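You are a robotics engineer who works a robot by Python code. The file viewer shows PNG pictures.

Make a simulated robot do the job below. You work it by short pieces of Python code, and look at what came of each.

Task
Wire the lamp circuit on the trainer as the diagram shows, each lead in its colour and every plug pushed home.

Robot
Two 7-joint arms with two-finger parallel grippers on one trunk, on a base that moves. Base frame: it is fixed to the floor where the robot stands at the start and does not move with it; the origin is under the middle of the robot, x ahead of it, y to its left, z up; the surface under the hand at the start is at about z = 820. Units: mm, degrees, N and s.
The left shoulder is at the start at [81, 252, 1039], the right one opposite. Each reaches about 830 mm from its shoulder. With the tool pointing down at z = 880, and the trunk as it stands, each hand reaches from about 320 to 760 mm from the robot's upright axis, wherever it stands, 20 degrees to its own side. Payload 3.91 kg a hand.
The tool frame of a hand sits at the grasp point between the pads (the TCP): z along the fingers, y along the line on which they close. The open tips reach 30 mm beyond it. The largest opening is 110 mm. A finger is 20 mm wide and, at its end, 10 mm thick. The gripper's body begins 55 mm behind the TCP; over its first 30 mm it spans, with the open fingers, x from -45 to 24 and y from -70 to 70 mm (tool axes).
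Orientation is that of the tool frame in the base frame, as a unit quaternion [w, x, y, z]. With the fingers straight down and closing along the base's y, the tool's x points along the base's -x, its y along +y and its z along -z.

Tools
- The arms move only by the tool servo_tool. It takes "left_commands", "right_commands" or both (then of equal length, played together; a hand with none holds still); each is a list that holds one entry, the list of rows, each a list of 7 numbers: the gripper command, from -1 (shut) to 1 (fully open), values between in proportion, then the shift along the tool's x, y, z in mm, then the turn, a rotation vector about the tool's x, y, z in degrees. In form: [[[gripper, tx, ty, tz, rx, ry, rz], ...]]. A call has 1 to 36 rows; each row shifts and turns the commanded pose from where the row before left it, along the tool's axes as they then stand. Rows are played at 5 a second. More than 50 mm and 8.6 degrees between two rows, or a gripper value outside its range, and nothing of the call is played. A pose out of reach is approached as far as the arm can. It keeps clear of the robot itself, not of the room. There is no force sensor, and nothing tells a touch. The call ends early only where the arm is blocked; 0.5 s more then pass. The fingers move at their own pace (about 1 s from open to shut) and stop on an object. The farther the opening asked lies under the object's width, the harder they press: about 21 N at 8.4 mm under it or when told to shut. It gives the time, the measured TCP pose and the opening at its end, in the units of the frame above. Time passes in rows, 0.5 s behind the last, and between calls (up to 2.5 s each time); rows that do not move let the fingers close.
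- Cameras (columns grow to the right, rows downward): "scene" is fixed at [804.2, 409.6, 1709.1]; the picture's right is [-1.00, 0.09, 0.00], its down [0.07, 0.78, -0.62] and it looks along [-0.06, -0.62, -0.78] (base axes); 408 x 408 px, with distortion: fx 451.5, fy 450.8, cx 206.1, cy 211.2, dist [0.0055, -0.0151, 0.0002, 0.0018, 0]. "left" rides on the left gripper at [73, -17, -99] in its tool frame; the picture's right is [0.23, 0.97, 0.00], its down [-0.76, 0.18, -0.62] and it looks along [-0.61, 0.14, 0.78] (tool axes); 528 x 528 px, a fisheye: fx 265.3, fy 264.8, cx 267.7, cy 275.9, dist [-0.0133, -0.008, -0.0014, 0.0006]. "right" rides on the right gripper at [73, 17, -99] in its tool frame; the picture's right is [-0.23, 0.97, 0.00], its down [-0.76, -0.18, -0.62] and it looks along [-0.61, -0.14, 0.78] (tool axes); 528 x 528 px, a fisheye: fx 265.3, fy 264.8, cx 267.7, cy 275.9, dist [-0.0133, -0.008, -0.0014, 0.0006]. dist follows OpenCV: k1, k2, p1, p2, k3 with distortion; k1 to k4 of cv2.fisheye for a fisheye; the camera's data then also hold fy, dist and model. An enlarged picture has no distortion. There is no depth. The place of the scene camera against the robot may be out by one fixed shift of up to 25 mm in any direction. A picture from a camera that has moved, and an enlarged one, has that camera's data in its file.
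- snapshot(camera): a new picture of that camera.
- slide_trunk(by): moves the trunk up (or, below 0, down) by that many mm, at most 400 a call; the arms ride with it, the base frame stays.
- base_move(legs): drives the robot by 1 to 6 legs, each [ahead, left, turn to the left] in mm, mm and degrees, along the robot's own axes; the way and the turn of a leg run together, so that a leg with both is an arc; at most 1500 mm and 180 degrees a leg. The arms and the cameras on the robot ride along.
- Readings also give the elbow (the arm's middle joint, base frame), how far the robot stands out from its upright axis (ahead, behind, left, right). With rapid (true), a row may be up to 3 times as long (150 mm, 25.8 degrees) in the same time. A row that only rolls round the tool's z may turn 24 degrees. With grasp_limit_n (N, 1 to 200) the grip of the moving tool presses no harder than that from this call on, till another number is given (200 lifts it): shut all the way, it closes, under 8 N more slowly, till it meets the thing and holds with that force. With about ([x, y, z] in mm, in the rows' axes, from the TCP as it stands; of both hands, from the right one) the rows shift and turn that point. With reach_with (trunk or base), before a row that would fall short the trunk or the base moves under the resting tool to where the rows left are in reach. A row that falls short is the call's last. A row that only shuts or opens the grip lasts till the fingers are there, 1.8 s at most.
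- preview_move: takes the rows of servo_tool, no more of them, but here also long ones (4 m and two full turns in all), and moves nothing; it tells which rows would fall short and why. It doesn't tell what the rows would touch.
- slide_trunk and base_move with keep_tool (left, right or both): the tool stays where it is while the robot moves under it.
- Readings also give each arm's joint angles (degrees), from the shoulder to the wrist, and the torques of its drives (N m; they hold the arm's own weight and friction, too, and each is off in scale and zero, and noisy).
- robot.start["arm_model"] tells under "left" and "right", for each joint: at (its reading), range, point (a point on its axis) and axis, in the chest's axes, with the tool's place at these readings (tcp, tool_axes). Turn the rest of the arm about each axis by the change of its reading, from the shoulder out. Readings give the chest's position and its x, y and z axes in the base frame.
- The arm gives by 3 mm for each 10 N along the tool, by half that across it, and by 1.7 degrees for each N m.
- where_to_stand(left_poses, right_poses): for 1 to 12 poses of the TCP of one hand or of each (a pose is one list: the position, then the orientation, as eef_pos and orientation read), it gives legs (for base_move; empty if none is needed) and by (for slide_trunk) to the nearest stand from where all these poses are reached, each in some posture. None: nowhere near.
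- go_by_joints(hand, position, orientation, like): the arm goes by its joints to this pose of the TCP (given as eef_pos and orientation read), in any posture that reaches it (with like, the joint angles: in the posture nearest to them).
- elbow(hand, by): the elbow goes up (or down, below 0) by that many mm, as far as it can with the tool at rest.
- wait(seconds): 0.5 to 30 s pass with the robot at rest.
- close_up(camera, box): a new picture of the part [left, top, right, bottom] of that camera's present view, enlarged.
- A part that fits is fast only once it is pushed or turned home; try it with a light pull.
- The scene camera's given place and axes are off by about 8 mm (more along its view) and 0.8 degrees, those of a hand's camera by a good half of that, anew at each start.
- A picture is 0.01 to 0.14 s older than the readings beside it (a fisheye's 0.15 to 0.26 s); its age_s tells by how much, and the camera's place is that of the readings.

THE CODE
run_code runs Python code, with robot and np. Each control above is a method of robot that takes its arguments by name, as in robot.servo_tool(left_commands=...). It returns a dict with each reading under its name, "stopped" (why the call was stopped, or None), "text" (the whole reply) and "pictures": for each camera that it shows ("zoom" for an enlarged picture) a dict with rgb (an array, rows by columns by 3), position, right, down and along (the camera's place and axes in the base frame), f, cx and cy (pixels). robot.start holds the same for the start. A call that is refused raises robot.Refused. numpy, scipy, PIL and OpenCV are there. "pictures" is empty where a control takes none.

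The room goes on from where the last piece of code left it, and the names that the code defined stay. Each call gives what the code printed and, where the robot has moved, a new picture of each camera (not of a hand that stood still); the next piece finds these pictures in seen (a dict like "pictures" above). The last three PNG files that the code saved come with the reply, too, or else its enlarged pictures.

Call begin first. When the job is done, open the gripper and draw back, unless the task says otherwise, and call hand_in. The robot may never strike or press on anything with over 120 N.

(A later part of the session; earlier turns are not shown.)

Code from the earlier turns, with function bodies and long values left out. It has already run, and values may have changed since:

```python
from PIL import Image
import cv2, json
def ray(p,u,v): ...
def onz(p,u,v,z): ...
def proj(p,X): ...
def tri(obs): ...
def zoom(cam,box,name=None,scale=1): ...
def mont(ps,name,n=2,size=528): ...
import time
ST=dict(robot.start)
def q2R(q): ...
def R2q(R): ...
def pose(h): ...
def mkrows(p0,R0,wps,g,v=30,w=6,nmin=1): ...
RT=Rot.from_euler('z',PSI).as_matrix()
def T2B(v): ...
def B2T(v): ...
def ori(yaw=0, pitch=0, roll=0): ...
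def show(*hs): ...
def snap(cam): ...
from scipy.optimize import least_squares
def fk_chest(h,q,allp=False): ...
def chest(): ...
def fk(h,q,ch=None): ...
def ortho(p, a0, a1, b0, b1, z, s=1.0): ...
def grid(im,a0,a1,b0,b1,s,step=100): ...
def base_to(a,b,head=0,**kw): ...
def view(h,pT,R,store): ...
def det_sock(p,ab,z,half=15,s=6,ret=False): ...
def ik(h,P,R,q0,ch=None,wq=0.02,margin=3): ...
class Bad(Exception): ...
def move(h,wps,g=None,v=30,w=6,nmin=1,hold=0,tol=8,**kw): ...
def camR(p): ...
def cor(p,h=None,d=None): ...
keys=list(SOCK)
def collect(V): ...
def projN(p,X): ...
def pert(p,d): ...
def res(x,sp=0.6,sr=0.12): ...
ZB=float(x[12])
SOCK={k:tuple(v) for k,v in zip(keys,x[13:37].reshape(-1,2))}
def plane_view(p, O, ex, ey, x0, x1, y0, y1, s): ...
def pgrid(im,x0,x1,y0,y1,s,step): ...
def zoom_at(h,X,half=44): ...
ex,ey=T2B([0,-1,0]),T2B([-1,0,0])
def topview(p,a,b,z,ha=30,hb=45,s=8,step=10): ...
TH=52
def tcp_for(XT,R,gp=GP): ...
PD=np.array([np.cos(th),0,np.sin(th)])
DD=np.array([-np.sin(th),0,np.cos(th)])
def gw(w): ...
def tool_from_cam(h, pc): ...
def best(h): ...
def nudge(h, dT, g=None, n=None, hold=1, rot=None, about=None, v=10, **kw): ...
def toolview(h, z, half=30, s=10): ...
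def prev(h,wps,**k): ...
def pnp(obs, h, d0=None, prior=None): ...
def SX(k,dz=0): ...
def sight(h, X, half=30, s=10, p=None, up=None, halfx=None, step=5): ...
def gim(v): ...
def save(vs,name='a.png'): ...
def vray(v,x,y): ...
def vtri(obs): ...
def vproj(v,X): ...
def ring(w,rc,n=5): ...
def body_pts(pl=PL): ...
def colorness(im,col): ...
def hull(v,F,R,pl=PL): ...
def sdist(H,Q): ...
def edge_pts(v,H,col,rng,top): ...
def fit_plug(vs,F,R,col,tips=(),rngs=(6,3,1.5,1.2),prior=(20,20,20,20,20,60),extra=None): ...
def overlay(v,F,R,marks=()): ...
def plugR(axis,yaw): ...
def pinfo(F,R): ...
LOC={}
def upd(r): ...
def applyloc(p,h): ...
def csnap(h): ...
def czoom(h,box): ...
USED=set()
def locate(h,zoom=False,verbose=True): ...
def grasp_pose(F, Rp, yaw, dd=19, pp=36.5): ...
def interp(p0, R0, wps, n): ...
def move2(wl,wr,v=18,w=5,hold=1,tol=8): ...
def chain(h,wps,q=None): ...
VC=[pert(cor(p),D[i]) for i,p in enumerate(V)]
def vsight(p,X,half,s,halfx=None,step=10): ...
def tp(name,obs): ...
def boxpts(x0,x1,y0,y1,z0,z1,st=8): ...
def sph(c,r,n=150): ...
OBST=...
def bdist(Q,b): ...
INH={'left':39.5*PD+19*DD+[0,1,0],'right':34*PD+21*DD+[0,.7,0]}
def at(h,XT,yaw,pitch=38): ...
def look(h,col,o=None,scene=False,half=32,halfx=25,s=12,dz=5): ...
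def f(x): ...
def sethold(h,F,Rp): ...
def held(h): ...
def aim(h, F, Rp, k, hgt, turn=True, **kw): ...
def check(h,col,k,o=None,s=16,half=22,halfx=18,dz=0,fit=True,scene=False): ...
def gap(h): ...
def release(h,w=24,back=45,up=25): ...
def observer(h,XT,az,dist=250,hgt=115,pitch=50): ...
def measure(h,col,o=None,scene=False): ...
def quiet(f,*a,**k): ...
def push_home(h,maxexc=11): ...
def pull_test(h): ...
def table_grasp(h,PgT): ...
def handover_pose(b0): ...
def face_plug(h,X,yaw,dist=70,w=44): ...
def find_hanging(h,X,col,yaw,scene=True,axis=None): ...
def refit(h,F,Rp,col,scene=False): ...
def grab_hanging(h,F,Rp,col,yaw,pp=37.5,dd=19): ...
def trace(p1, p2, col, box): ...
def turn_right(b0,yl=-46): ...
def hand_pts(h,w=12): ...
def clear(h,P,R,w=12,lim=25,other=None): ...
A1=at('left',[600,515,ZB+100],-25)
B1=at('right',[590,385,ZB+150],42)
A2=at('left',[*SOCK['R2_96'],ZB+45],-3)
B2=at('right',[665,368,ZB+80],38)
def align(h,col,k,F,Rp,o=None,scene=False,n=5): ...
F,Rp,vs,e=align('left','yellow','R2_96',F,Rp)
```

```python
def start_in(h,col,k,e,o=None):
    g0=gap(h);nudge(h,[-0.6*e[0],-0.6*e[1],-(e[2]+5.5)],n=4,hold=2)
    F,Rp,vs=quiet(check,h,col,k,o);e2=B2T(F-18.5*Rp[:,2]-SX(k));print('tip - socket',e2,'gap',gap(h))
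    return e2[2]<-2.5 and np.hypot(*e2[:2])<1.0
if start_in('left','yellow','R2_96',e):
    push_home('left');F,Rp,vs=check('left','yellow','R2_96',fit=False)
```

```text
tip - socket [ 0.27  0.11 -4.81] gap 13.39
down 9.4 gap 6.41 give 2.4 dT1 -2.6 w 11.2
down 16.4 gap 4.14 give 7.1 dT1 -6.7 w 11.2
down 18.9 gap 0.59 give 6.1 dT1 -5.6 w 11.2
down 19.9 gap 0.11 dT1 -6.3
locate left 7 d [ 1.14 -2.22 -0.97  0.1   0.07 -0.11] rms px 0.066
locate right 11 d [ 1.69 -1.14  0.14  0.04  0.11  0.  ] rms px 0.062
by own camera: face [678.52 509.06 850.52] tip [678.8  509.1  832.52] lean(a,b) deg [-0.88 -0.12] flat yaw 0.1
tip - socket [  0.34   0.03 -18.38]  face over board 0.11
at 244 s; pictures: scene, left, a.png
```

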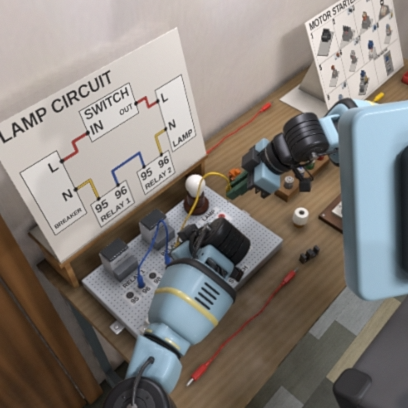

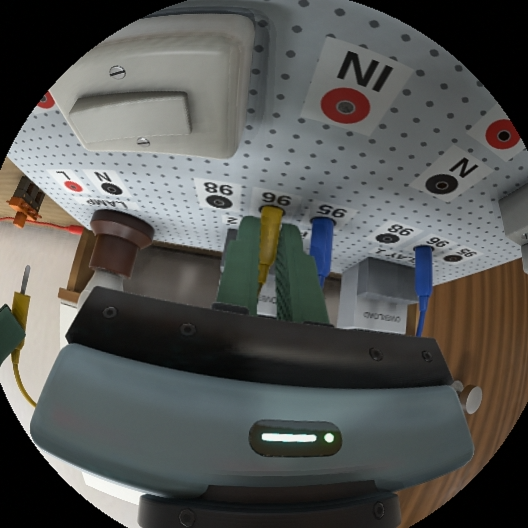

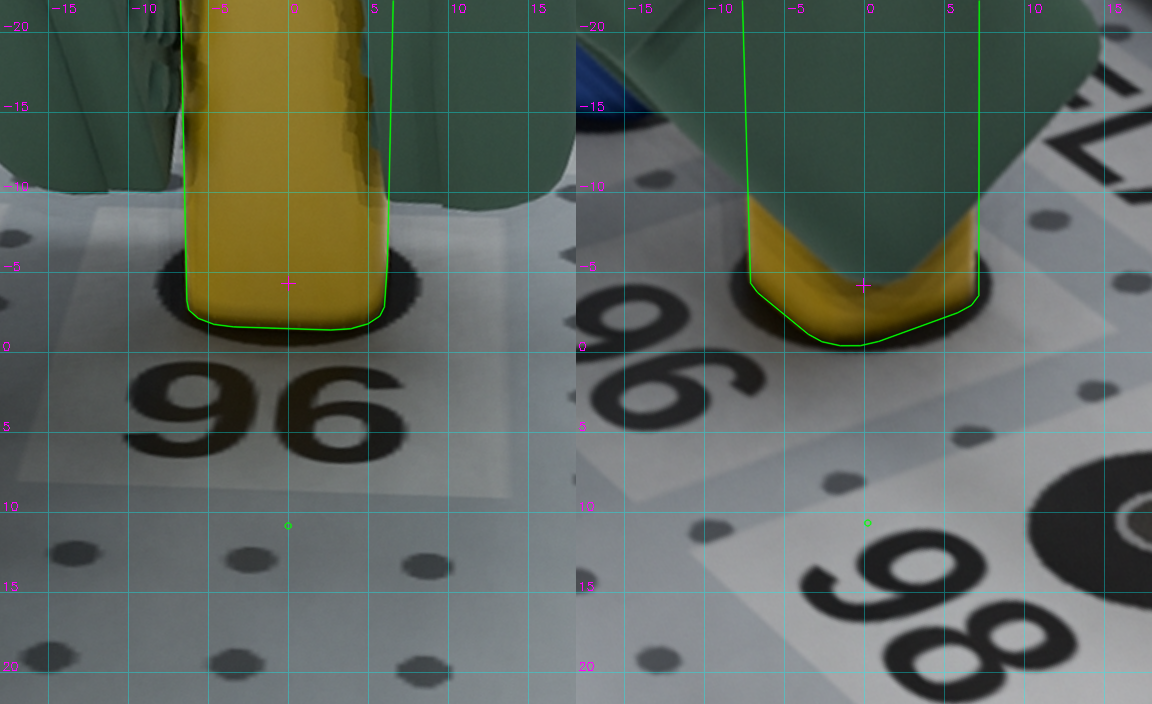

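```python
assert pull_test('left')
release('left',w=19,back=50);USED.add('R2_96')
Ob=observer('left',[*SOCK['LN'],ZB],-52,280,125);Bf=at('right',[*SOCK['LN'],ZB],25);B2=at('right',[*SOCK['LN'],ZB+42],25)
print(B2T(Ob[0]),clear('left',*Ob,w=80,other=B2),clear('right',*Bf,other=Ob))
move('left',[(T2B([590,520,960]),ori(-15,42)),Ob],v=14,w=5);nudge('left',[0,0,0],g=gw(80),hold=1)
move('right',B2,v=10,w=4,hold=2);show()
F,Rp,vs=measure('right','yellow')
```

```text
unloaded dT1 -0.6 gap 0.12
pull 1.2 dT1 0.6 gap 0.11
pull 2.4 dT1 2.7 gap 0.14
pull 3.6 dT1 4.8 gap 0.17
[595.08 535.85 967.84] ['other hand 46'] ['fing-board 8', 'fing-lamp 24', 'other hand 54']
left pT [594.01 533.58 969.2 ] z [ 0.47 -0.61 -0.64] x [-0.39  0.51 -0.77] w 80.4 q [118  45 -73 116  74 -56  22] elb [ 381.  920. 1016.]
right pT [660.05 392.17 930.9 ] z [ 0.56  0.26 -0.79] x [-0.71 -0.33 -0.62] w 11.0 q [ 126   29  -85   99 -115   68 -132] elb [ 419.   69. 1052.]
t 258.0 baseT [ 38.47 460.28] -0.8 trunk [-300.0, 214.0] out [655.0, 316.0, 537.0, 453.0] chestT [ 100.83  458.1  1046.  ]
locate right 6 d [ 0.4  -1.83  0.49 -0.09  0.18 -0.08] rms px 0.05
locate left 9 d [ 1.09 -0.55  0.54  0.    0.02 -0.13] rms px 0.06
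fit: pts [40, 58] med [0.14, 0.05]
face [678.96 399.76 892.68] tip [678.74 399.88 874.68] lean(a,b) deg [ 0.7  -0.37] flat yaw 26.1
in hand p,d,y 37.14673466943371 19.14719014907377 0.6275112226992005 axis d,y deg 0.5079591491430984 -0.5941921145206485
at 258 s; pictures: scene, right, left, a.png
```

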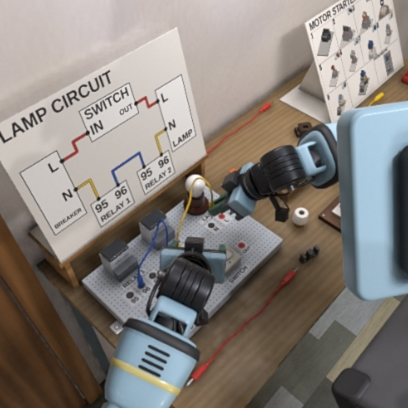

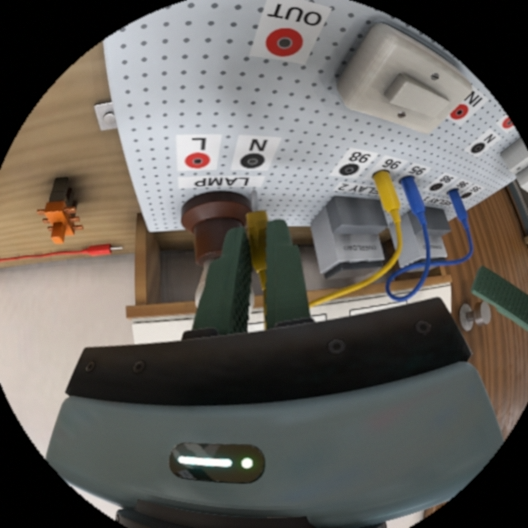

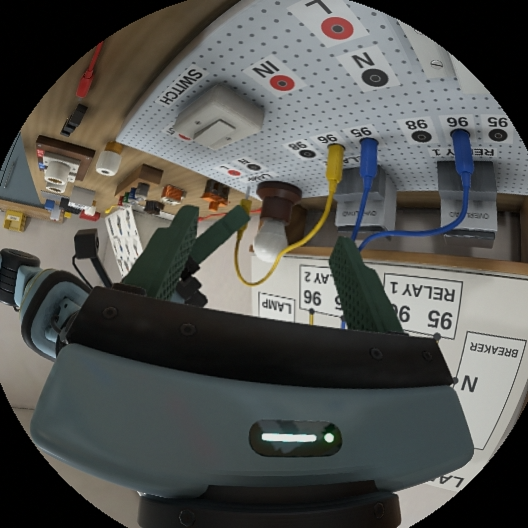

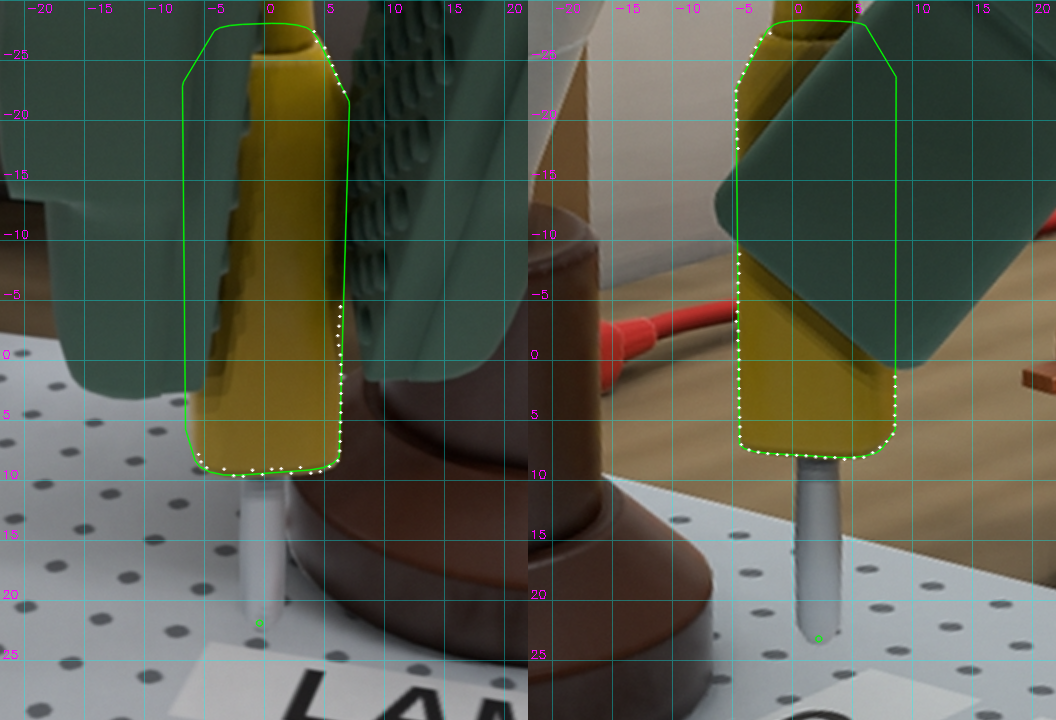

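```python
F,Rp,vs,e=align('right','yellow','LN',F,Rp)
import shutil;shutil.copy('a.png','b.png')
ok=np.hypot(*e[:2])<0.9 and e[2]<4.6 and start_in('right','yellow','LN',e);print(ok)
```

```text
aim [ -0.4    1.64 -17.78] [-0.37 -0.7   0.  ]
0 two views [ 0.49 -0.87  6.12] own [-0.14  0.03  6.28] lean [ 0.41 -0.01] [-0.53  1.51] [42, 35]
1 two views [-0.49  0.17  2.53] own [-0.69  0.77  2.71] lean [ 0.42 -0.03] [0.14 0.71] [39, 34]
tip - socket [ 0.4  -0.44 -4.73] gap 14.01
True
at 261 s; pictures: scene, right, b.png, a.png
```

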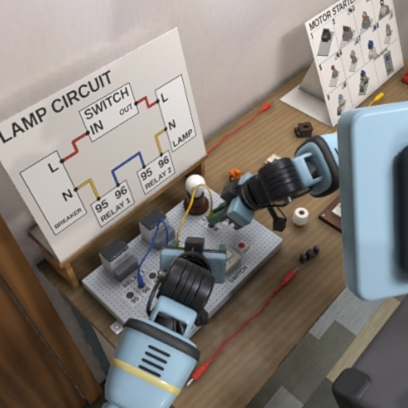

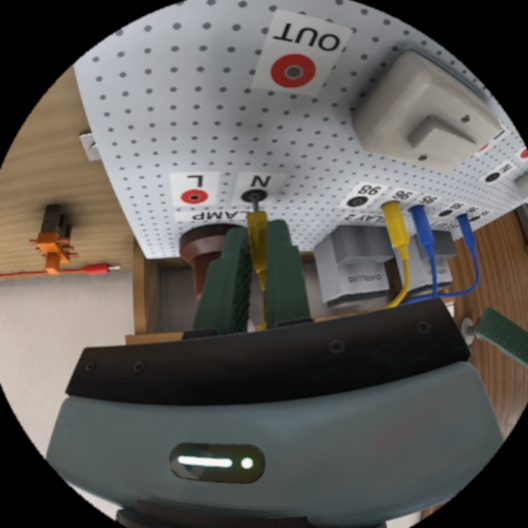

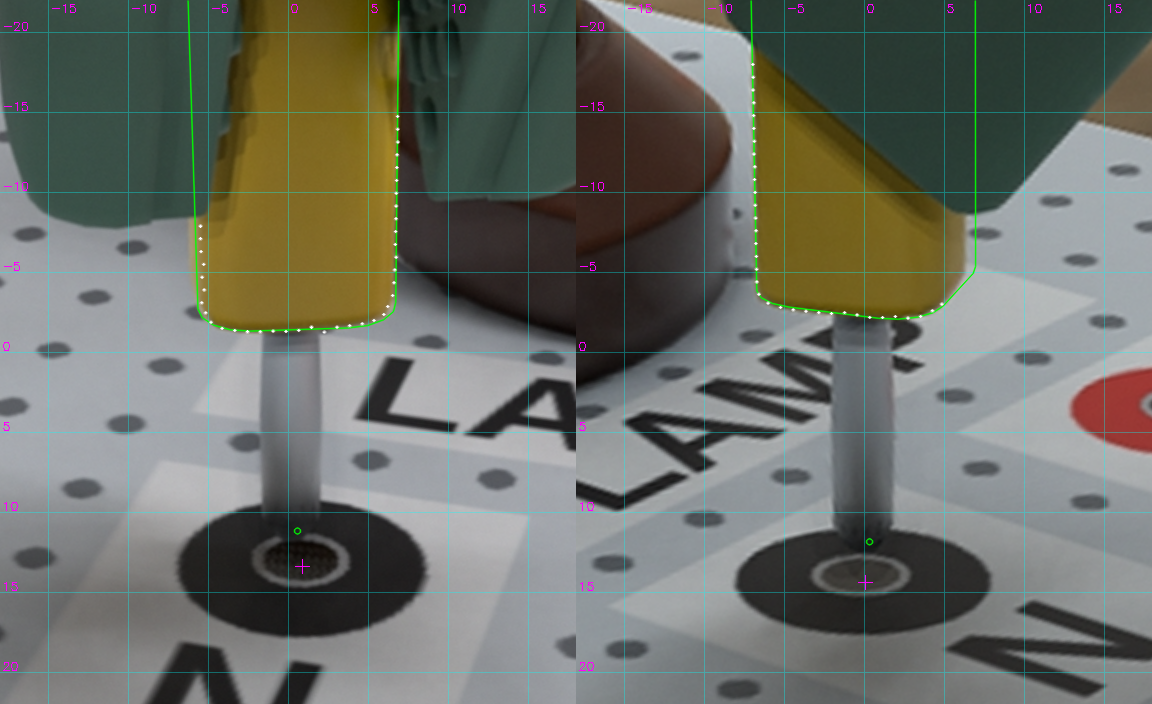

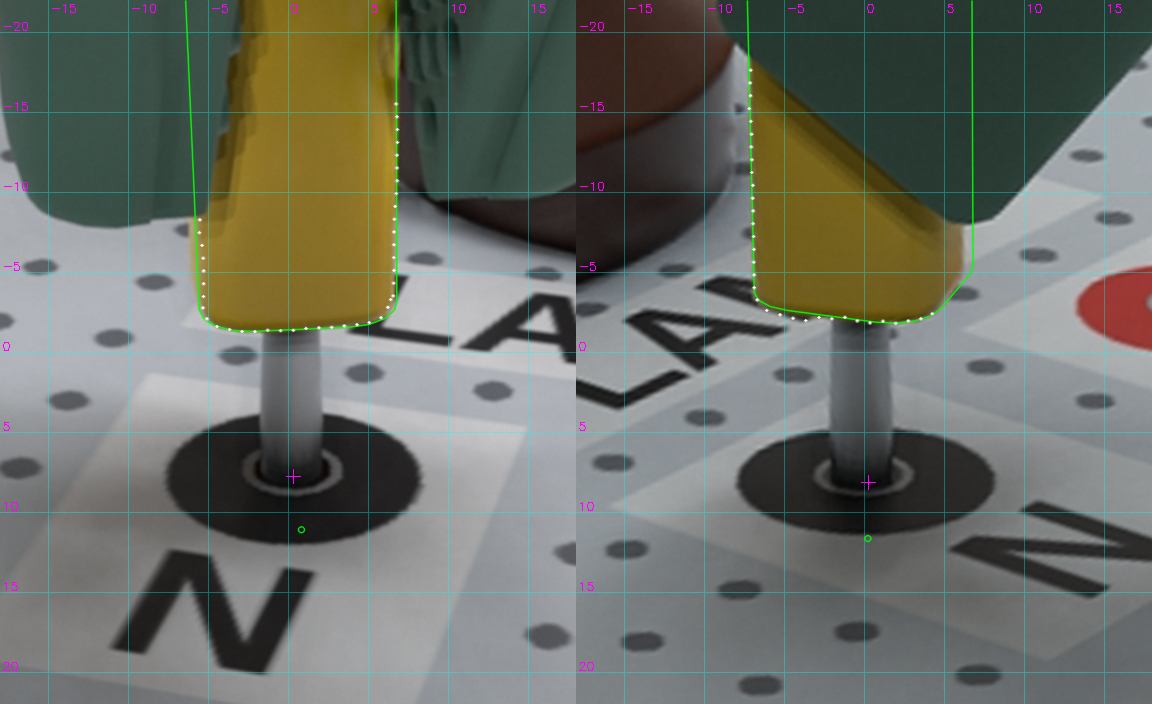

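```python
push_home('right');F,Rp,vs=check('right','yellow','LN',fit=False)
```

```text
down 10.0 gap 6.16 give 2.2 dT1 -3.8 w 11.0
down 17.0 gap 1.36 give 4.4 dT1 -5.9 w 11.0
down 19.5 gap 0.40 give 5.9 dT1 -7.0 w 11.0
down 20.5 gap 0.39 dT1 -8.3
locate right 5 d [-0.19 -0.54 -0.45 -0.09  0.17  0.11] rms px 0.065
locate left 7 d [-0.38 -0.7  -0.35 -0.01  0.13 -0.27] rms px 0.071
by own camera: face [678.18 401.89 850.79] tip [678.37 401.98 832.79] lean(a,b) deg [-0.6  -0.29] flat yaw 26.0
tip - socket [  0.04   0.46 -18.11]  face over board 0.39
at 266 s; pictures: scene, right, a.png
```

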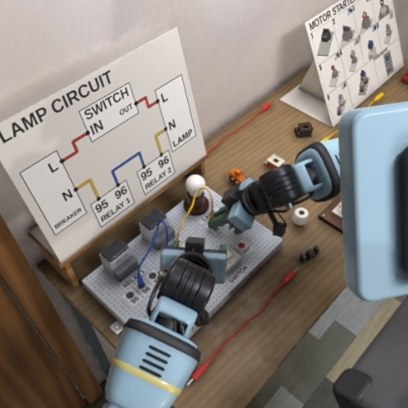

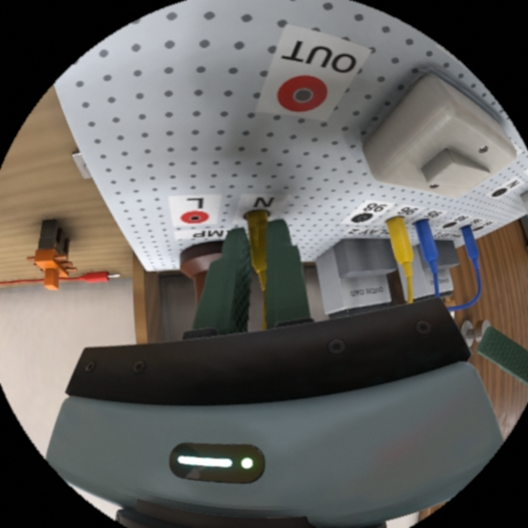

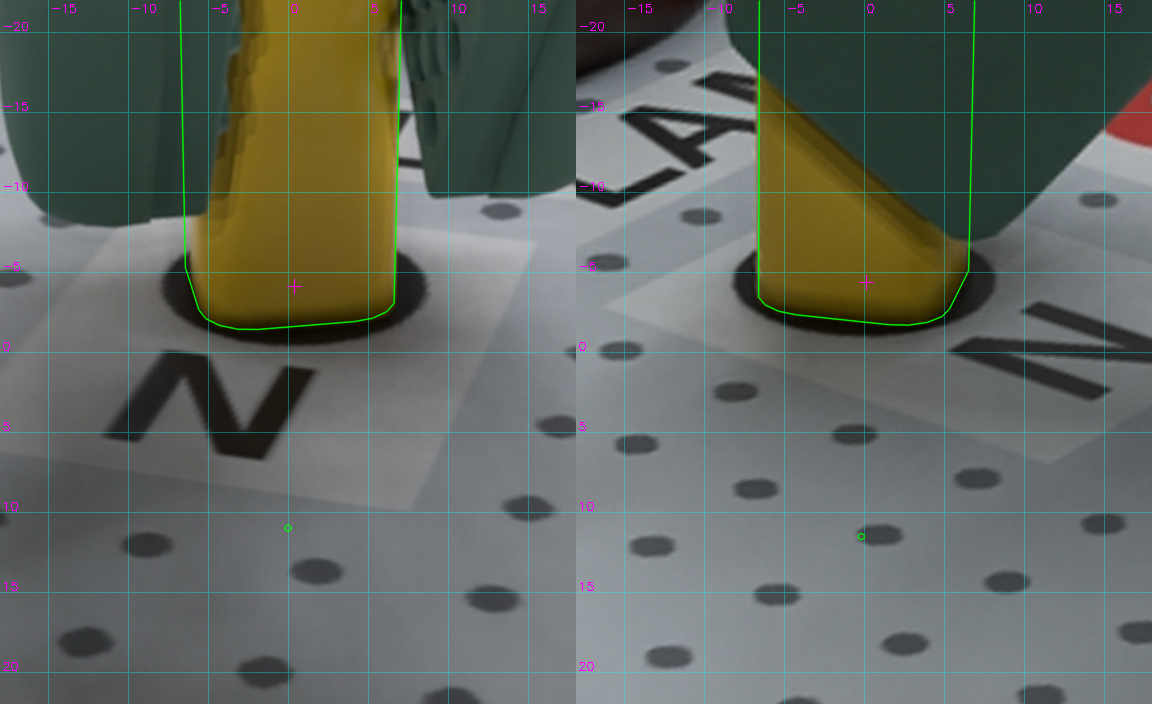

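```python
assert pull_test('right')
release('right');USED.add('LN')
move2((T2B([480,700,1040]),ori(-40,35)),(T2B([520,300,1040]),ori(10,30)),v=20);show()
zoom('scene',[110,165,250,305],'a.png',2)
# dot grid
im=plane_view(VC[3],np.array([0,0,ZB]),ex,ey,-700,-420,-700,-540,5);g=cv2.cvtColor(im,cv2.COLOR_RGB2GRAY).astype(np.float32)
dog=cv2.GaussianBlur(g,(0,0),14)-cv2.GaussianBlur(g,(0,0),4)
from scipy import ndimage as ni
pk=(dog==ni.maximum_filter(dog,25))&(dog>12)&(dog<45);yy,xx=np.nonzero(pk);A_=700-yy/5;B_=700-xx/5
for nm,U in(('a',A_),('b',B_)):
    ps_=np.arange(8.5,9.6,0.001);c=np.array([np.exp(2j*np.pi*U/p_).mean() for p_ in ps_]);i=np.argmax(abs(c));print(nm,ps_[i],np.angle(c[i])/2/np.pi*ps_[i],abs(c[i]),len(U))
```

```text
unloaded dT1 -1.8 gap 0.42
pull 1.2 dT1 -0.4 gap 0.37
pull 2.4 dT1 0.3 gap 0.43
pull 3.6 dT1 4.0 gap 0.44
left pT [ 479.71  700.01 1041.2 ] z [ 0.43 -0.36 -0.82] x [-0.63  0.53 -0.57] w 80.4 q [127  70 -61 130  98 -81  24] elb [ 257. 1010. 1066.]
right pT [ 520.46  300.81 1040.2 ] z [ 0.49  0.1  -0.87] x [-0.85 -0.15 -0.5 ] w 23.9 q [ 138   44  -76  123  -96   93 -112] elb [ 361.   -6. 1114.]
t 276.9 baseT [ 38.47 460.28] -0.8 trunk [-300.0, 214.0] out [512.0, 315.0, 629.0, 532.0] chestT [ 101.03  458.18 1055.9 ]
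a 9.044999999999698 -3.919373866981558 0.7366452401142285 402
b 9.045999999999697 2.510100887763162 0.8006022494324287 402
at 277 s; pictures: scene, right, left, a.png
```

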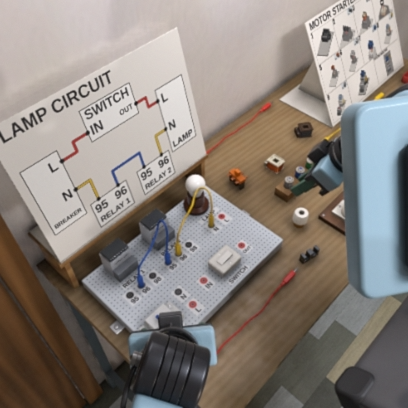

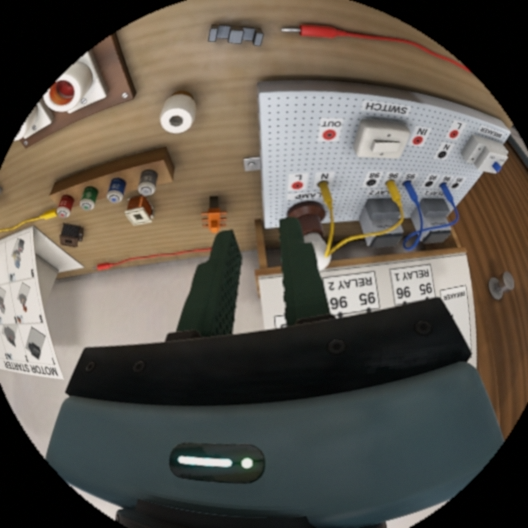

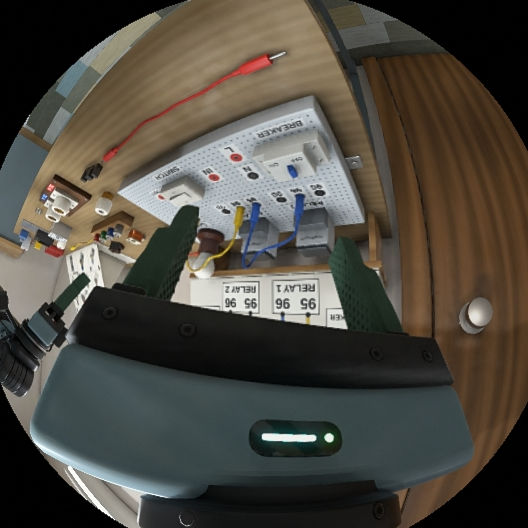

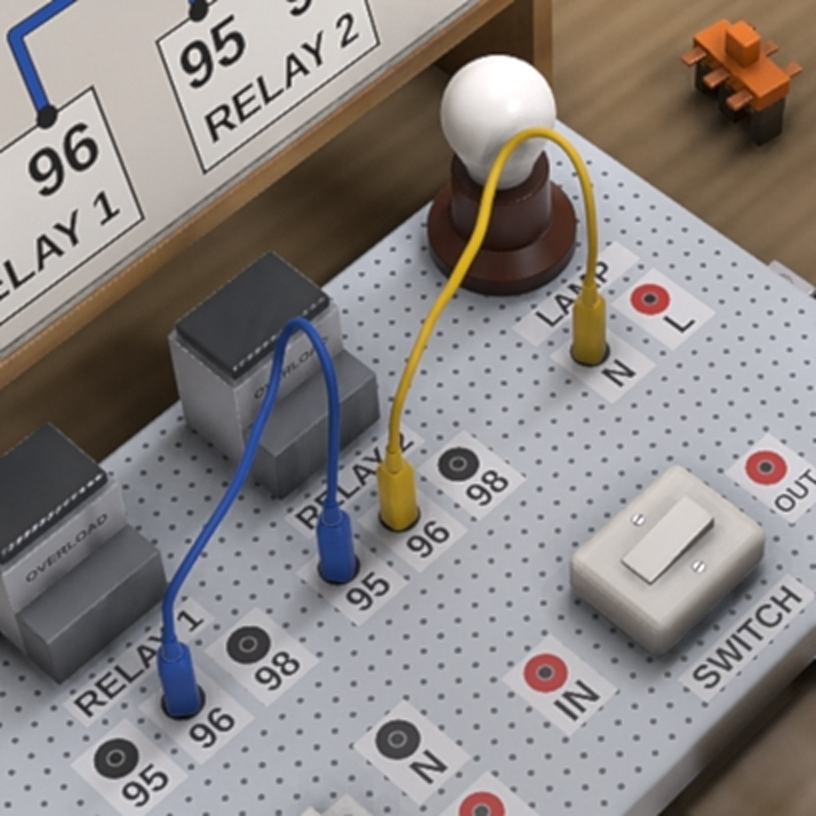

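```python
DG=dict(a0=-3.92+9.045*73,b0=2.51+9.046*56,p=9.0455,ang=0.0,z=ZB)
II,JJ=np.meshgrid(np.arange(-13,8),np.arange(-20,21));II=II.ravel();JJ=JJ.ravel()
def dots3(g=None):
    g=g or DG;c,s_=np.cos(g['ang']),np.sin(g['ang']);u,v=II*g['p'],JJ*g['p']
    return np.c_[g['a0']+c*u-s_*v,g['b0']+s_*u+c*v,np.full(len(u),g['z'])]@RT.T
_o=np.arange(-4.4,4.41,0.4);OA,OB=np.meshgrid(_o,_o);RR=np.hypot(OA,OB);OFF=np.stack([OA,OB,0*OA],-1)@RT.T
def det_dots(p,minpx=0.55):
    X=dots3();uv=projN(p,X);N=p['rgb'].shape[0];d=X-p['position'];dist=np.linalg.norm(d,axis=1)
    ok=(uv>10).all(1)&(uv<N-10).all(1)&(d@p['along']>0)
    if p.get('model')=='fisheye': ok&=np.hypot(*(uv-[267,276]).T)<250
    res_=p['f']/dist*(-d[:,2]/dist);ok&=res_>minpx;idx=np.nonzero(ok)[0]
    if len(idx)==0: return idx,np.zeros((0,2))
    U=projN(p,X[idx][:,None,None]+OFF[None]).astype(np.float32);n=len(_o)
    P=cv2.remap(p['rgb'],U[...,0].reshape(-1,n),U[...,1].reshape(-1,n),cv2.INTER_LINEAR).reshape(len(idx),n,n,3).astype(np.float32)
    g=P.mean(-1);ringm=(RR>3.3)&(RR<4.5);bg=np.median(g[:,ringm],1);sd=g[:,ringm].std(1);dk=(bg[:,None,None]-g)*(RR<3.4);mx=dk.max((1,2))
    w=np.clip(dk-0.3*mx[:,None,None],0,None);W=w.sum((1,2))+1e-6;ca=(w*OA).sum((1,2))/W;cb=(w*OB).sum((1,2))/W
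    sp=np.sqrt((w*((OA-ca[:,None,None])**2+(OB-cb[:,None,None])**2)).sum((1,2))/W)
    good=(mx>0.13*bg)&(mx<0.62*bg)&(sd<0.13*mx+0.012*bg)&(sp>0.5)&(sp<1.35)&(np.hypot(ca,cb)<1.8)&(bg>50)
    Y=X[idx]+np.c_[ca,cb,0*ca]@RT.T
    return idx[good],projN(p,Y[good])
DO=[det_dots(p) for p in VC];print([len(d[0]) for d in DO])
def f(x):
    X=dots3(dict(a0=x[0],b0=x[1],p=x[2],ang=x[3],z=x[4]));return np.concatenate([(projN(p,X[i])-uv).ravel() for p,(i,uv) in zip(VC,DO) if len(i)])
s=least_squares(f,[DG['a0'],DG['b0'],DG['p'],0,ZB],loss='cauchy',f_scale=0.15);print(s.x-[DG['a0'],DG['b0'],DG['p'],0,ZB],s.x[3]*57.3,np.median(np.abs(s.fun)))
DG=dict(zip(('a0','b0','p','ang','z'),s.x))
_locate0=locate
def locate(h,zoom=False,verbose=True):
    LOC.pop(h,None);p=csnap(h);pics=[p]
    if zoom:
        todo=[k for k in keys if k not in USED];uv={k:proj(p,SX(k)) for k in todo}
        todo=[k for k in todo if np.hypot(*(uv[k]-[267,276]))<235 and uv[k][1]<330 and 25<uv[k][0]<503 and uv[k][1]>25]
        while todo:
            c=uv[todo[0]];grp=[k for k in todo if np.abs(uv[k]-c).max()<80];U=np.array([uv[k] for k in grp]);m=(U.min(0)+U.max(0))/2
            r=max((U.max(0)-U.min(0)).max()/2+35,55);m=np.clip(m,r,527-r)
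            pics.append(czoom(h,[m[0]-r,m[1]-r,m[0]+r,m[1]+r]));todo=[k for k in todo if k not in grp]
    d=np.zeros(6);X=dots3();nd=0;obs=[]
    for it in range(3):
        obs=[(z,k,o[0]) for z in (pics[1:] or pics) for k in keys if k not in USED for o in [det_sock(pert(z,d),SOCK[k],ZB)] if o]
        dd=[(z,)+det_dots(pert(z,d)) for z in pics] if it>0 or not obs else [];dd=[t for t in dd if len(t[1])];nd=sum(len(t[1]) for t in dd)
        def f(d):
            return np.concatenate([(proj(pert(z,d),SX(k))-uv)*(265/z['f'])/0.07 for z,k,uv in obs]+[((projN(pert(z,d),X[i])-uv)*(265/max(z['f'],265))/0.25).ravel() for z,i,uv in dd]+[d/[1,1,1,.15,.15,.15]])
        d=least_squares(f,d,loss='cauchy' if it else 'soft_l1',f_scale=2).x
    q=pert(p,d);LOC[h]={k:q[k] for k in('position','right','down','along')}
    if verbose: print('locate',h,'sockets',len(obs),'dots',nd,'d',d,'med',round(float(np.median(np.abs(f(d)))),2))
    return csnap(h)
t0=time.time();_locate0('right',True);locate('right',True);_locate0('left',True);locate('left',True);print(time.time()-t0)
Image.fromarray(topview(csnap('left'),465,670,826,s=6,ha=40,hb=60)).save('a.png')
```

```text
[365, 257, 241, 344, 234, 137, 192, 329, 91, 108, 230, 247, 294, 189, 342, 357]
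[-0.03 -0.04 -0.01 -0.   -0.01] -0.013543335025685945 0.06956673466319785
locate right 9 d [-0.85 -0.85  0.29  0.01 -0.05  0.09] rms px 0.032
locate right sockets 12 dots 409 d [-0.26 -1.02  0.47  0.05  0.02  0.09] med 0.3
locate left 6 d [ 0.57  0.71  0.68 -0.14  0.07 -0.1 ] rms px 0.035
locate left sockets 8 dots 321 d [ 1.49  0.35  0.27 -0.16  0.19 -0.19] med 0.17
14.496230840682983
at 277 s; pictures: a.png
```

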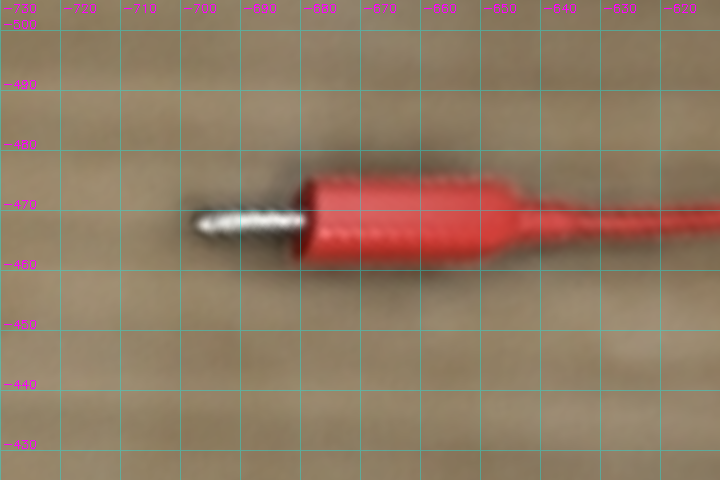

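```python
move('left',(T2B([450,790,1070]),ori(-30,30)),v=25)
base_to(20,560)
Rg=ori(84,TH,180);FaceT=np.array([470.4,679.3,826]);Pg=T2B(FaceT)-Rg@(36.5*PD+22*DD);print(B2T(Pg),clear('right',Pg,Rg,27,other=pose('left')))
wps=[(T2B([480,480,1020]),ori(90,15,130)),(Pg+[0,0,120]+T2B([0,-40,0]),ori(84,45,175)),(Pg+[0,0,40],Rg)]
chain('right',wps+[(Pg,Rg)])
move('right',wps,g=gw(27),v=20,w=6,hold=2);show()
za=zoom_at('right',T2B([468,670,826]),50)
Image.fromarray(topview(za,468,670,826)).save('a.png');print(B2T(best('right')[0]),B2T(Pg))
```

```text
[466.58 643.   848.  ] ['fing-table 1', 'body-board 7', 'other hand 253']
right [136  32 -77 106 -70  91 -63] 0.0 0.0
right [120  28 -75 115 -89  59  -2] 0.0 0.0
right [ 108   24  -79  113 -104   47    3] 0.0 0.0
right [ 104   24  -82  112 -107   44    1] 0.0 0.0
left pT [ 431.5   894.54 1069.1 ] z [ 0.43 -0.25 -0.86] x [-0.75  0.43 -0.5 ] w 80.4 q [133  82 -59 127 107 -92  20] elb [ 178. 1133. 1065.]
right pT [466.23 641.24 887.5 ] z [ 0.08  0.78 -0.62] x [0.07 0.61 0.79] w 27.1 q [ 112   25  -83  113 -102   44    3] elb [405. 190. 978.]
t 285.2 baseT [ 18.39 558.43] -0.2 trunk [-300.0, 214.0] out [500.0, 316.0, 649.0, 428.0] chestT [  82.27  558.1  1050.4 ]
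[465.94 641.91 887.12] [466.58 643.   848.  ]
at 285 s; pictures: scene, right, left, a.png
```

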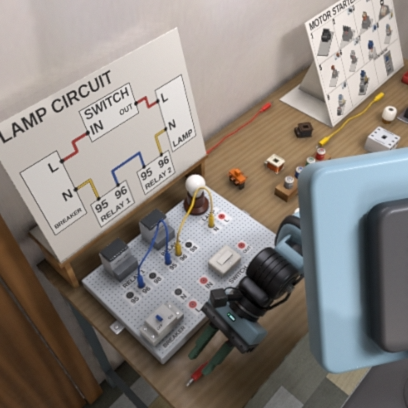

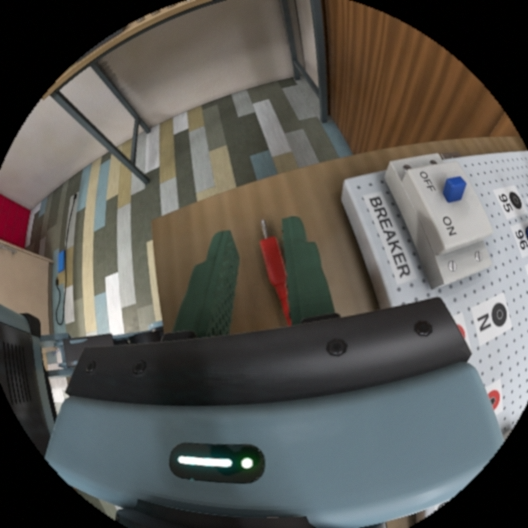

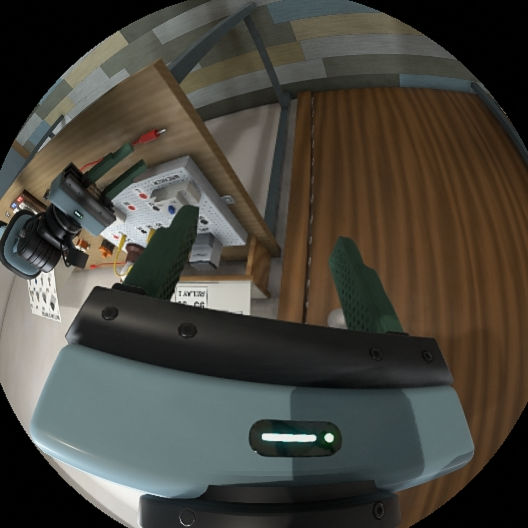

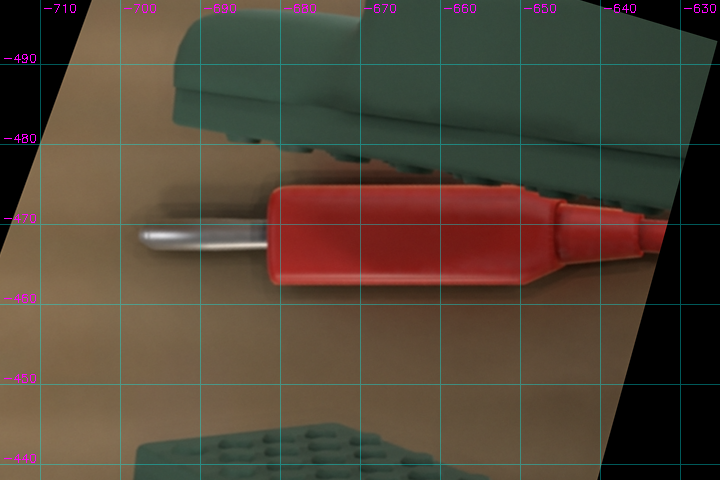

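```python
table_grasp('right',[466.6,642.8,848.6])
assert 10<ST['right_gripper_width']<12.5
wps=[(T2B([455,605,980]),ori(86,55,180)),(T2B([455,530,1080]),ori(80,65,180)),(T2B([465,500,1150]),ori(70,75,180)),(T2B([490,520,1235]),ori(55,85,180))]
move('right',wps,v=18,w=4,hold=2);show('right')
```

```text
[466.39 642.21 858.04]
[466.58 643.6  847.24]
width 11.0
right pT [466.84 643.11 892.1 ] z [ 0.08  0.78 -0.62] x [0.07 0.61 0.79] w 11.0 q [ 112   25  -82  113 -101   45    3] elb [402. 193. 979.]
t 290.4 baseT [ 18.39 558.43] -0.2 trunk [-300.0, 214.0] out [502.0, 316.0, 649.0, 426.0] chestT [  81.9   558.43 1050.9 ]
right pT [ 488.91  519.22 1235.1 ] z [ 0.57  0.82 -0.08] x [0.04 0.07 1.  ] w 11.0 q [ 135   43  -59  122 -111   45   44] elb [ 350.   98. 1101.]
t 295.7 baseT [ 18.39 558.43] -0.2 trunk [-300.0, 214.0] out [502.0, 316.0, 648.0, 534.0] chestT [  83.37  558.86 1044.4 ]
at 296 s; pictures: scene, right, a.png
```

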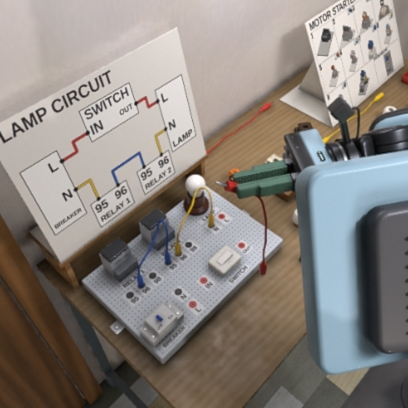

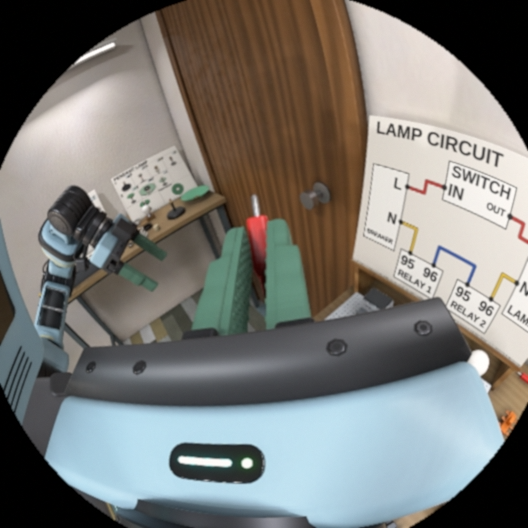

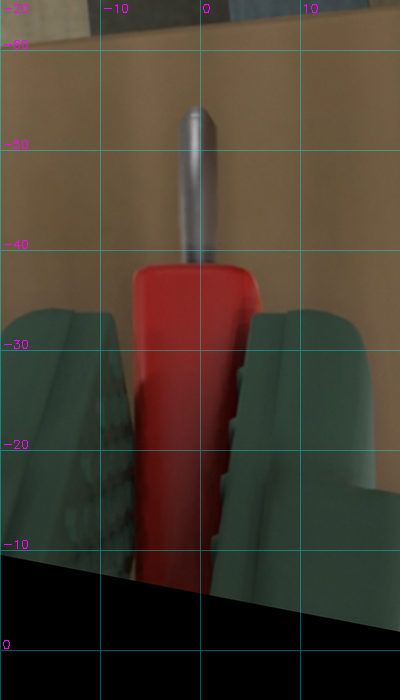

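```python
base_to(35,350);b0=350
Hr,Hl=handover_pose(b0)
move('right',Hr,v=15,hold=1)
X=Hr[0]+T2B([-14,-27,-273])
move('left',Hl,g=gw(44),v=20,hold=1)
face_plug('left',X,-45);upd(robot.wait(seconds=5))
F,Rp=find_hanging('left',X,'red',-42)
```

```text
left pT [426.81 416.48 987.9 ] z [ 0.44 -0.44 -0.79] x [-0.56  0.55 -0.62] w 44.4 q [131  42 -72 142  79 -79  59] elb [ 383.  799. 1076.]
t 307.1 baseT [ 29.82 352.49] -0.8 trunk [-295.0, 219.0] out [500.0, 316.0, 525.0, 469.0] chestT [  98.08  349.69 1046.1 ]
locate left sockets 10 dots 224 d [ 0.17 -1.15  0.15  0.09  0.16 -0.15] med 0.17
centre [483.26 357.28 964.73] [0.38 0.38]
score 116 [100, 67]
face [485.71 354.39 947.03] tip [485.73 354.01 929.03] lean(a,b) deg [-0.07  1.22] flat yaw -39.3
at 312 s; pictures: scene, right, left, a.png
```

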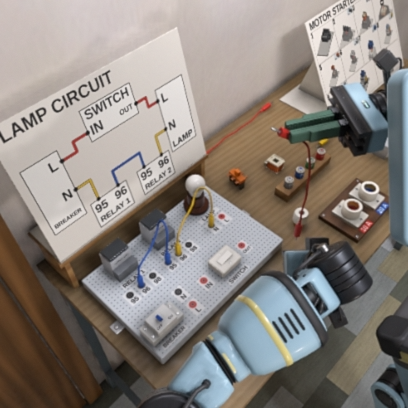

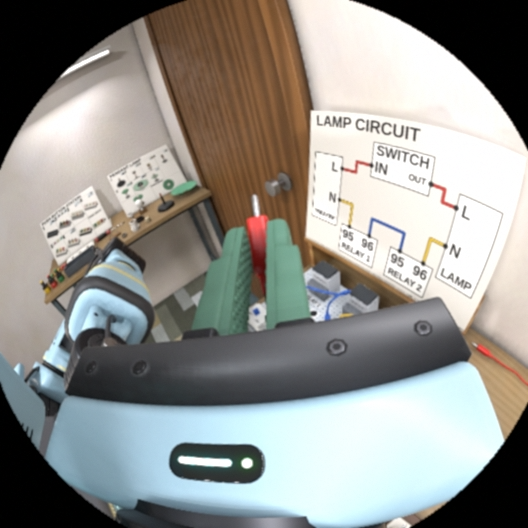

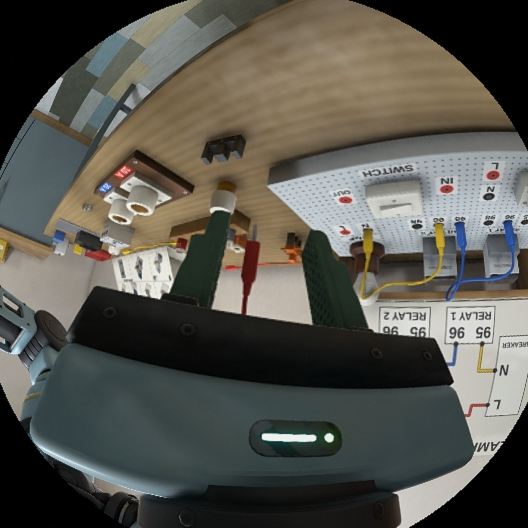

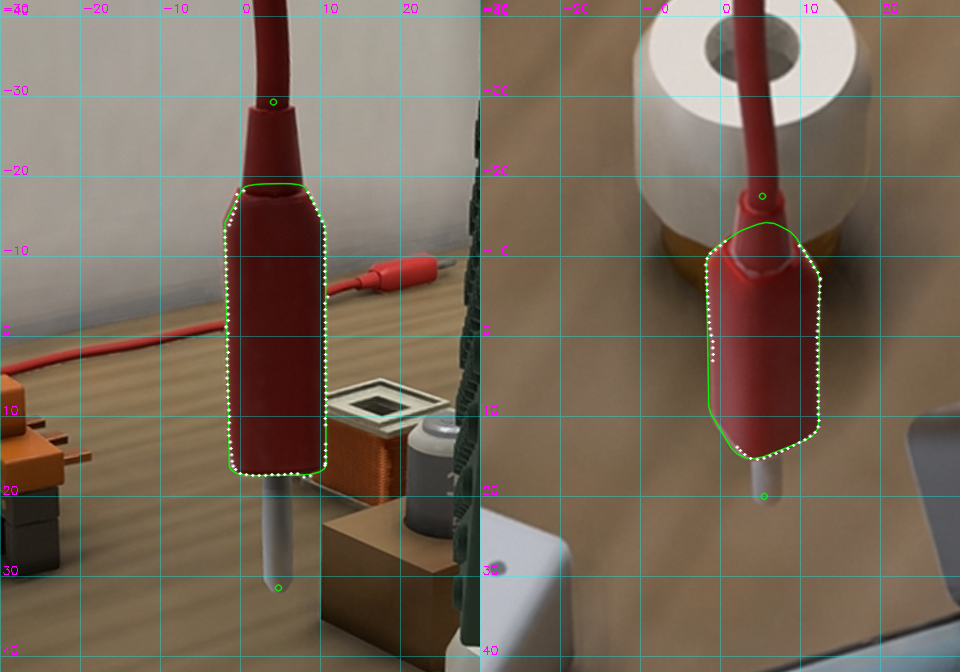

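```python
grab_hanging('left',F,Rp,'red',-42)
assert 10<ST['left_gripper_width']<12.8
turn_right(b0,-42)
zoom('scene',[200,110,360,270],'b.png',1.5)
INH['right']=35*PD+20*DD
for yl in (-8,0):
    A=at('left',[*SOCK['LL'],ZB],yl);B=at('right',[655,225,ZB+80],38);print(yl,clear('left',*A,w=19,other=B),clear('right',*B))
chain('left',[A]);chain('right',[B])
```

```text
fit: pts [101] med [0.05]
face [486.98 354.87 946.63] tip [487.02 354.56 928.63] lean(a,b) deg [-0.12  1.  ] flat yaw -35.2
in tool p,d,y 36.4 46.8 3.0
fit: pts [100] med [0.03]
face [487.84 354.98 945.58] tip [487.83 354.57 927.58] lean(a,b) deg [0.04 1.33] flat yaw -34.1
in tool p,d,y 36.6 19.0 -0.7
width 10.9
left pT [472.54 370.73 982.1 ] z [ 0.48 -0.41 -0.78] x [-0.6   0.49 -0.63] w 10.9 q [130  32 -77 131  72 -79  62] elb [ 413.  753. 1077.]
t 317.1 baseT [ 29.82 352.49] -0.8 trunk [-295.0, 219.0] out [500.0, 316.0, 471.0, 469.0] chestT [  97.12  350.56 1045.9 ]
left pT [533.72 409.84 980.5 ] z [ 0.46 -0.41 -0.78] x [-0.59  0.52 -0.62] w 10.9 q [126  39 -77 123  73 -74  46] elb [ 394.  784. 1065.]
right pT [ 509.86  318.02 1070.1 ] z [ 0.4   0.47 -0.79] x [-0.51 -0.6  -0.62] w 11.0 q [ 135   32  -70  116  -92   78 -143] elb [ 395.  -60. 1113.]
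t 325.0 baseT [ 29.82 352.49] -0.8 trunk [-301.0, 213.0] out [530.0, 315.0, 507.0, 477.0] chestT [  97.13  350.28 1055.  ]
-8 ['fing-board 7', 'fing-lamp 25', 'fing-plug_LN 5', 'fing-tail_LN 6', 'other hand 56'] []
0 ['fing-board 7', 'fing-plug_LN 7', 'fing-tail_LN 8', 'other hand 39'] []
left [120  16 -87  92  50 -84  79] 0.0 0.0
right [ 123   42  -77  103 -102   67 -156] 0.0 0.0
at 325 s; pictures: scene, right, left, a.png, b.png
```

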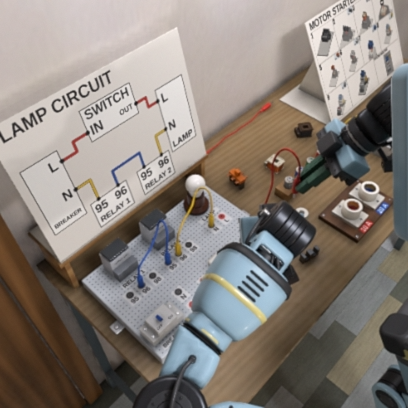

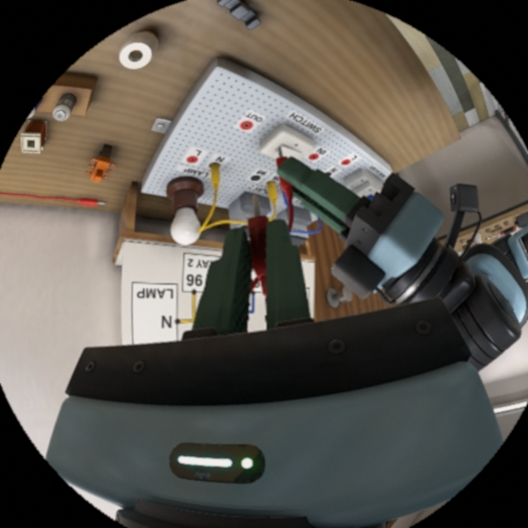

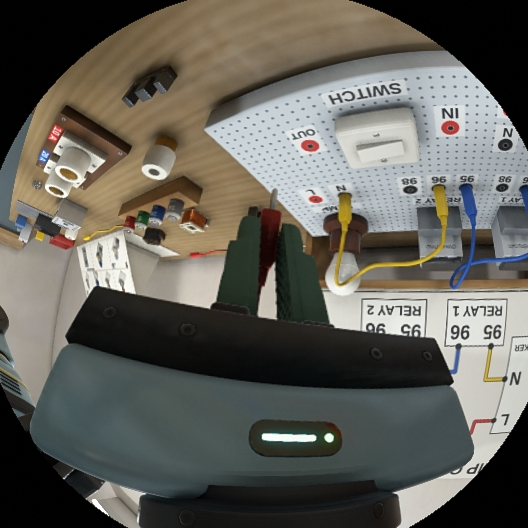

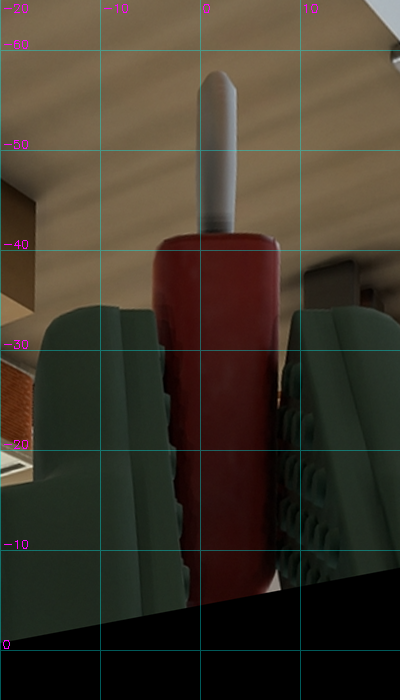

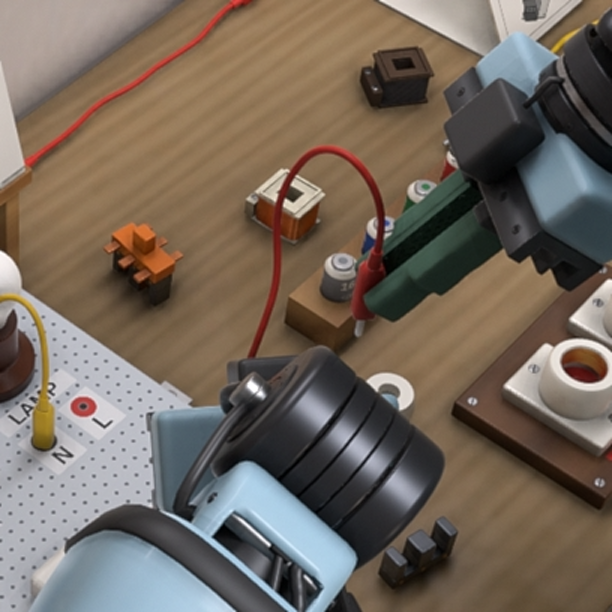

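```python
A1=at('left',[595,375,ZB+100],-25);B1=at('right',[585,245,ZB+150],42)
A2=at('left',[*SOCK['LL'],ZB+45],-4);B2=at('right',[660,228,ZB+80],38)
print(clear('left',*A1,other=B1),clear('left',*A2,other=B2),clear('right',*B2))
move2([A1,A2],[B1,B2],v=14,w=4,hold=2);show()
F,Rp,vs=measure('left','red')
```

```text
['other hand 58'] ['fing-plug_LN 22', 'fing-tail_LN 14', 'other hand 35'] []
left pT [661.6  362.65 931.6 ] z [ 0.61 -0.04 -0.79] x [-0.79  0.06 -0.61] w 10.8 q [127  16 -86  92  57 -84  73] elb [ 442.  661. 1054.]
right pT [644.42 216.1  963.4 ] z [ 0.48  0.38 -0.79] x [-0.62 -0.49 -0.62] w 11.0 q [ 125   41  -78  102 -101   67 -156] elb [ 377. -102. 1046.]
t 328.8 baseT [ 29.82 352.49] -0.8 trunk [-301.0, 213.0] out [655.0, 316.0, 378.0, 520.0] chestT [  96.83  350.55 1046.  ]
locate left sockets 2 dots 332 d [-0.16 -1.21 -1.24 -0.13  0.12 -0.14] med 0.91
locate right sockets 7 dots 254 d [-0.87 -1.52  1.14 -0.05  0.24  0.04] med 0.46
fit: pts [43, 46] med [0.07, 0.13]
face [680.07 361.31 894.63] tip [679.49 361.53 876.64] lean(a,b) deg [ 1.84 -0.71] flat yaw -1.7
in hand p,d,y 36.24033888894706 18.02158543589444 0.9113728908719384 axis d,y deg 1.4802080830370776 -0.4558683134792908
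at 329 s; pictures: scene, right, left, a.png
```

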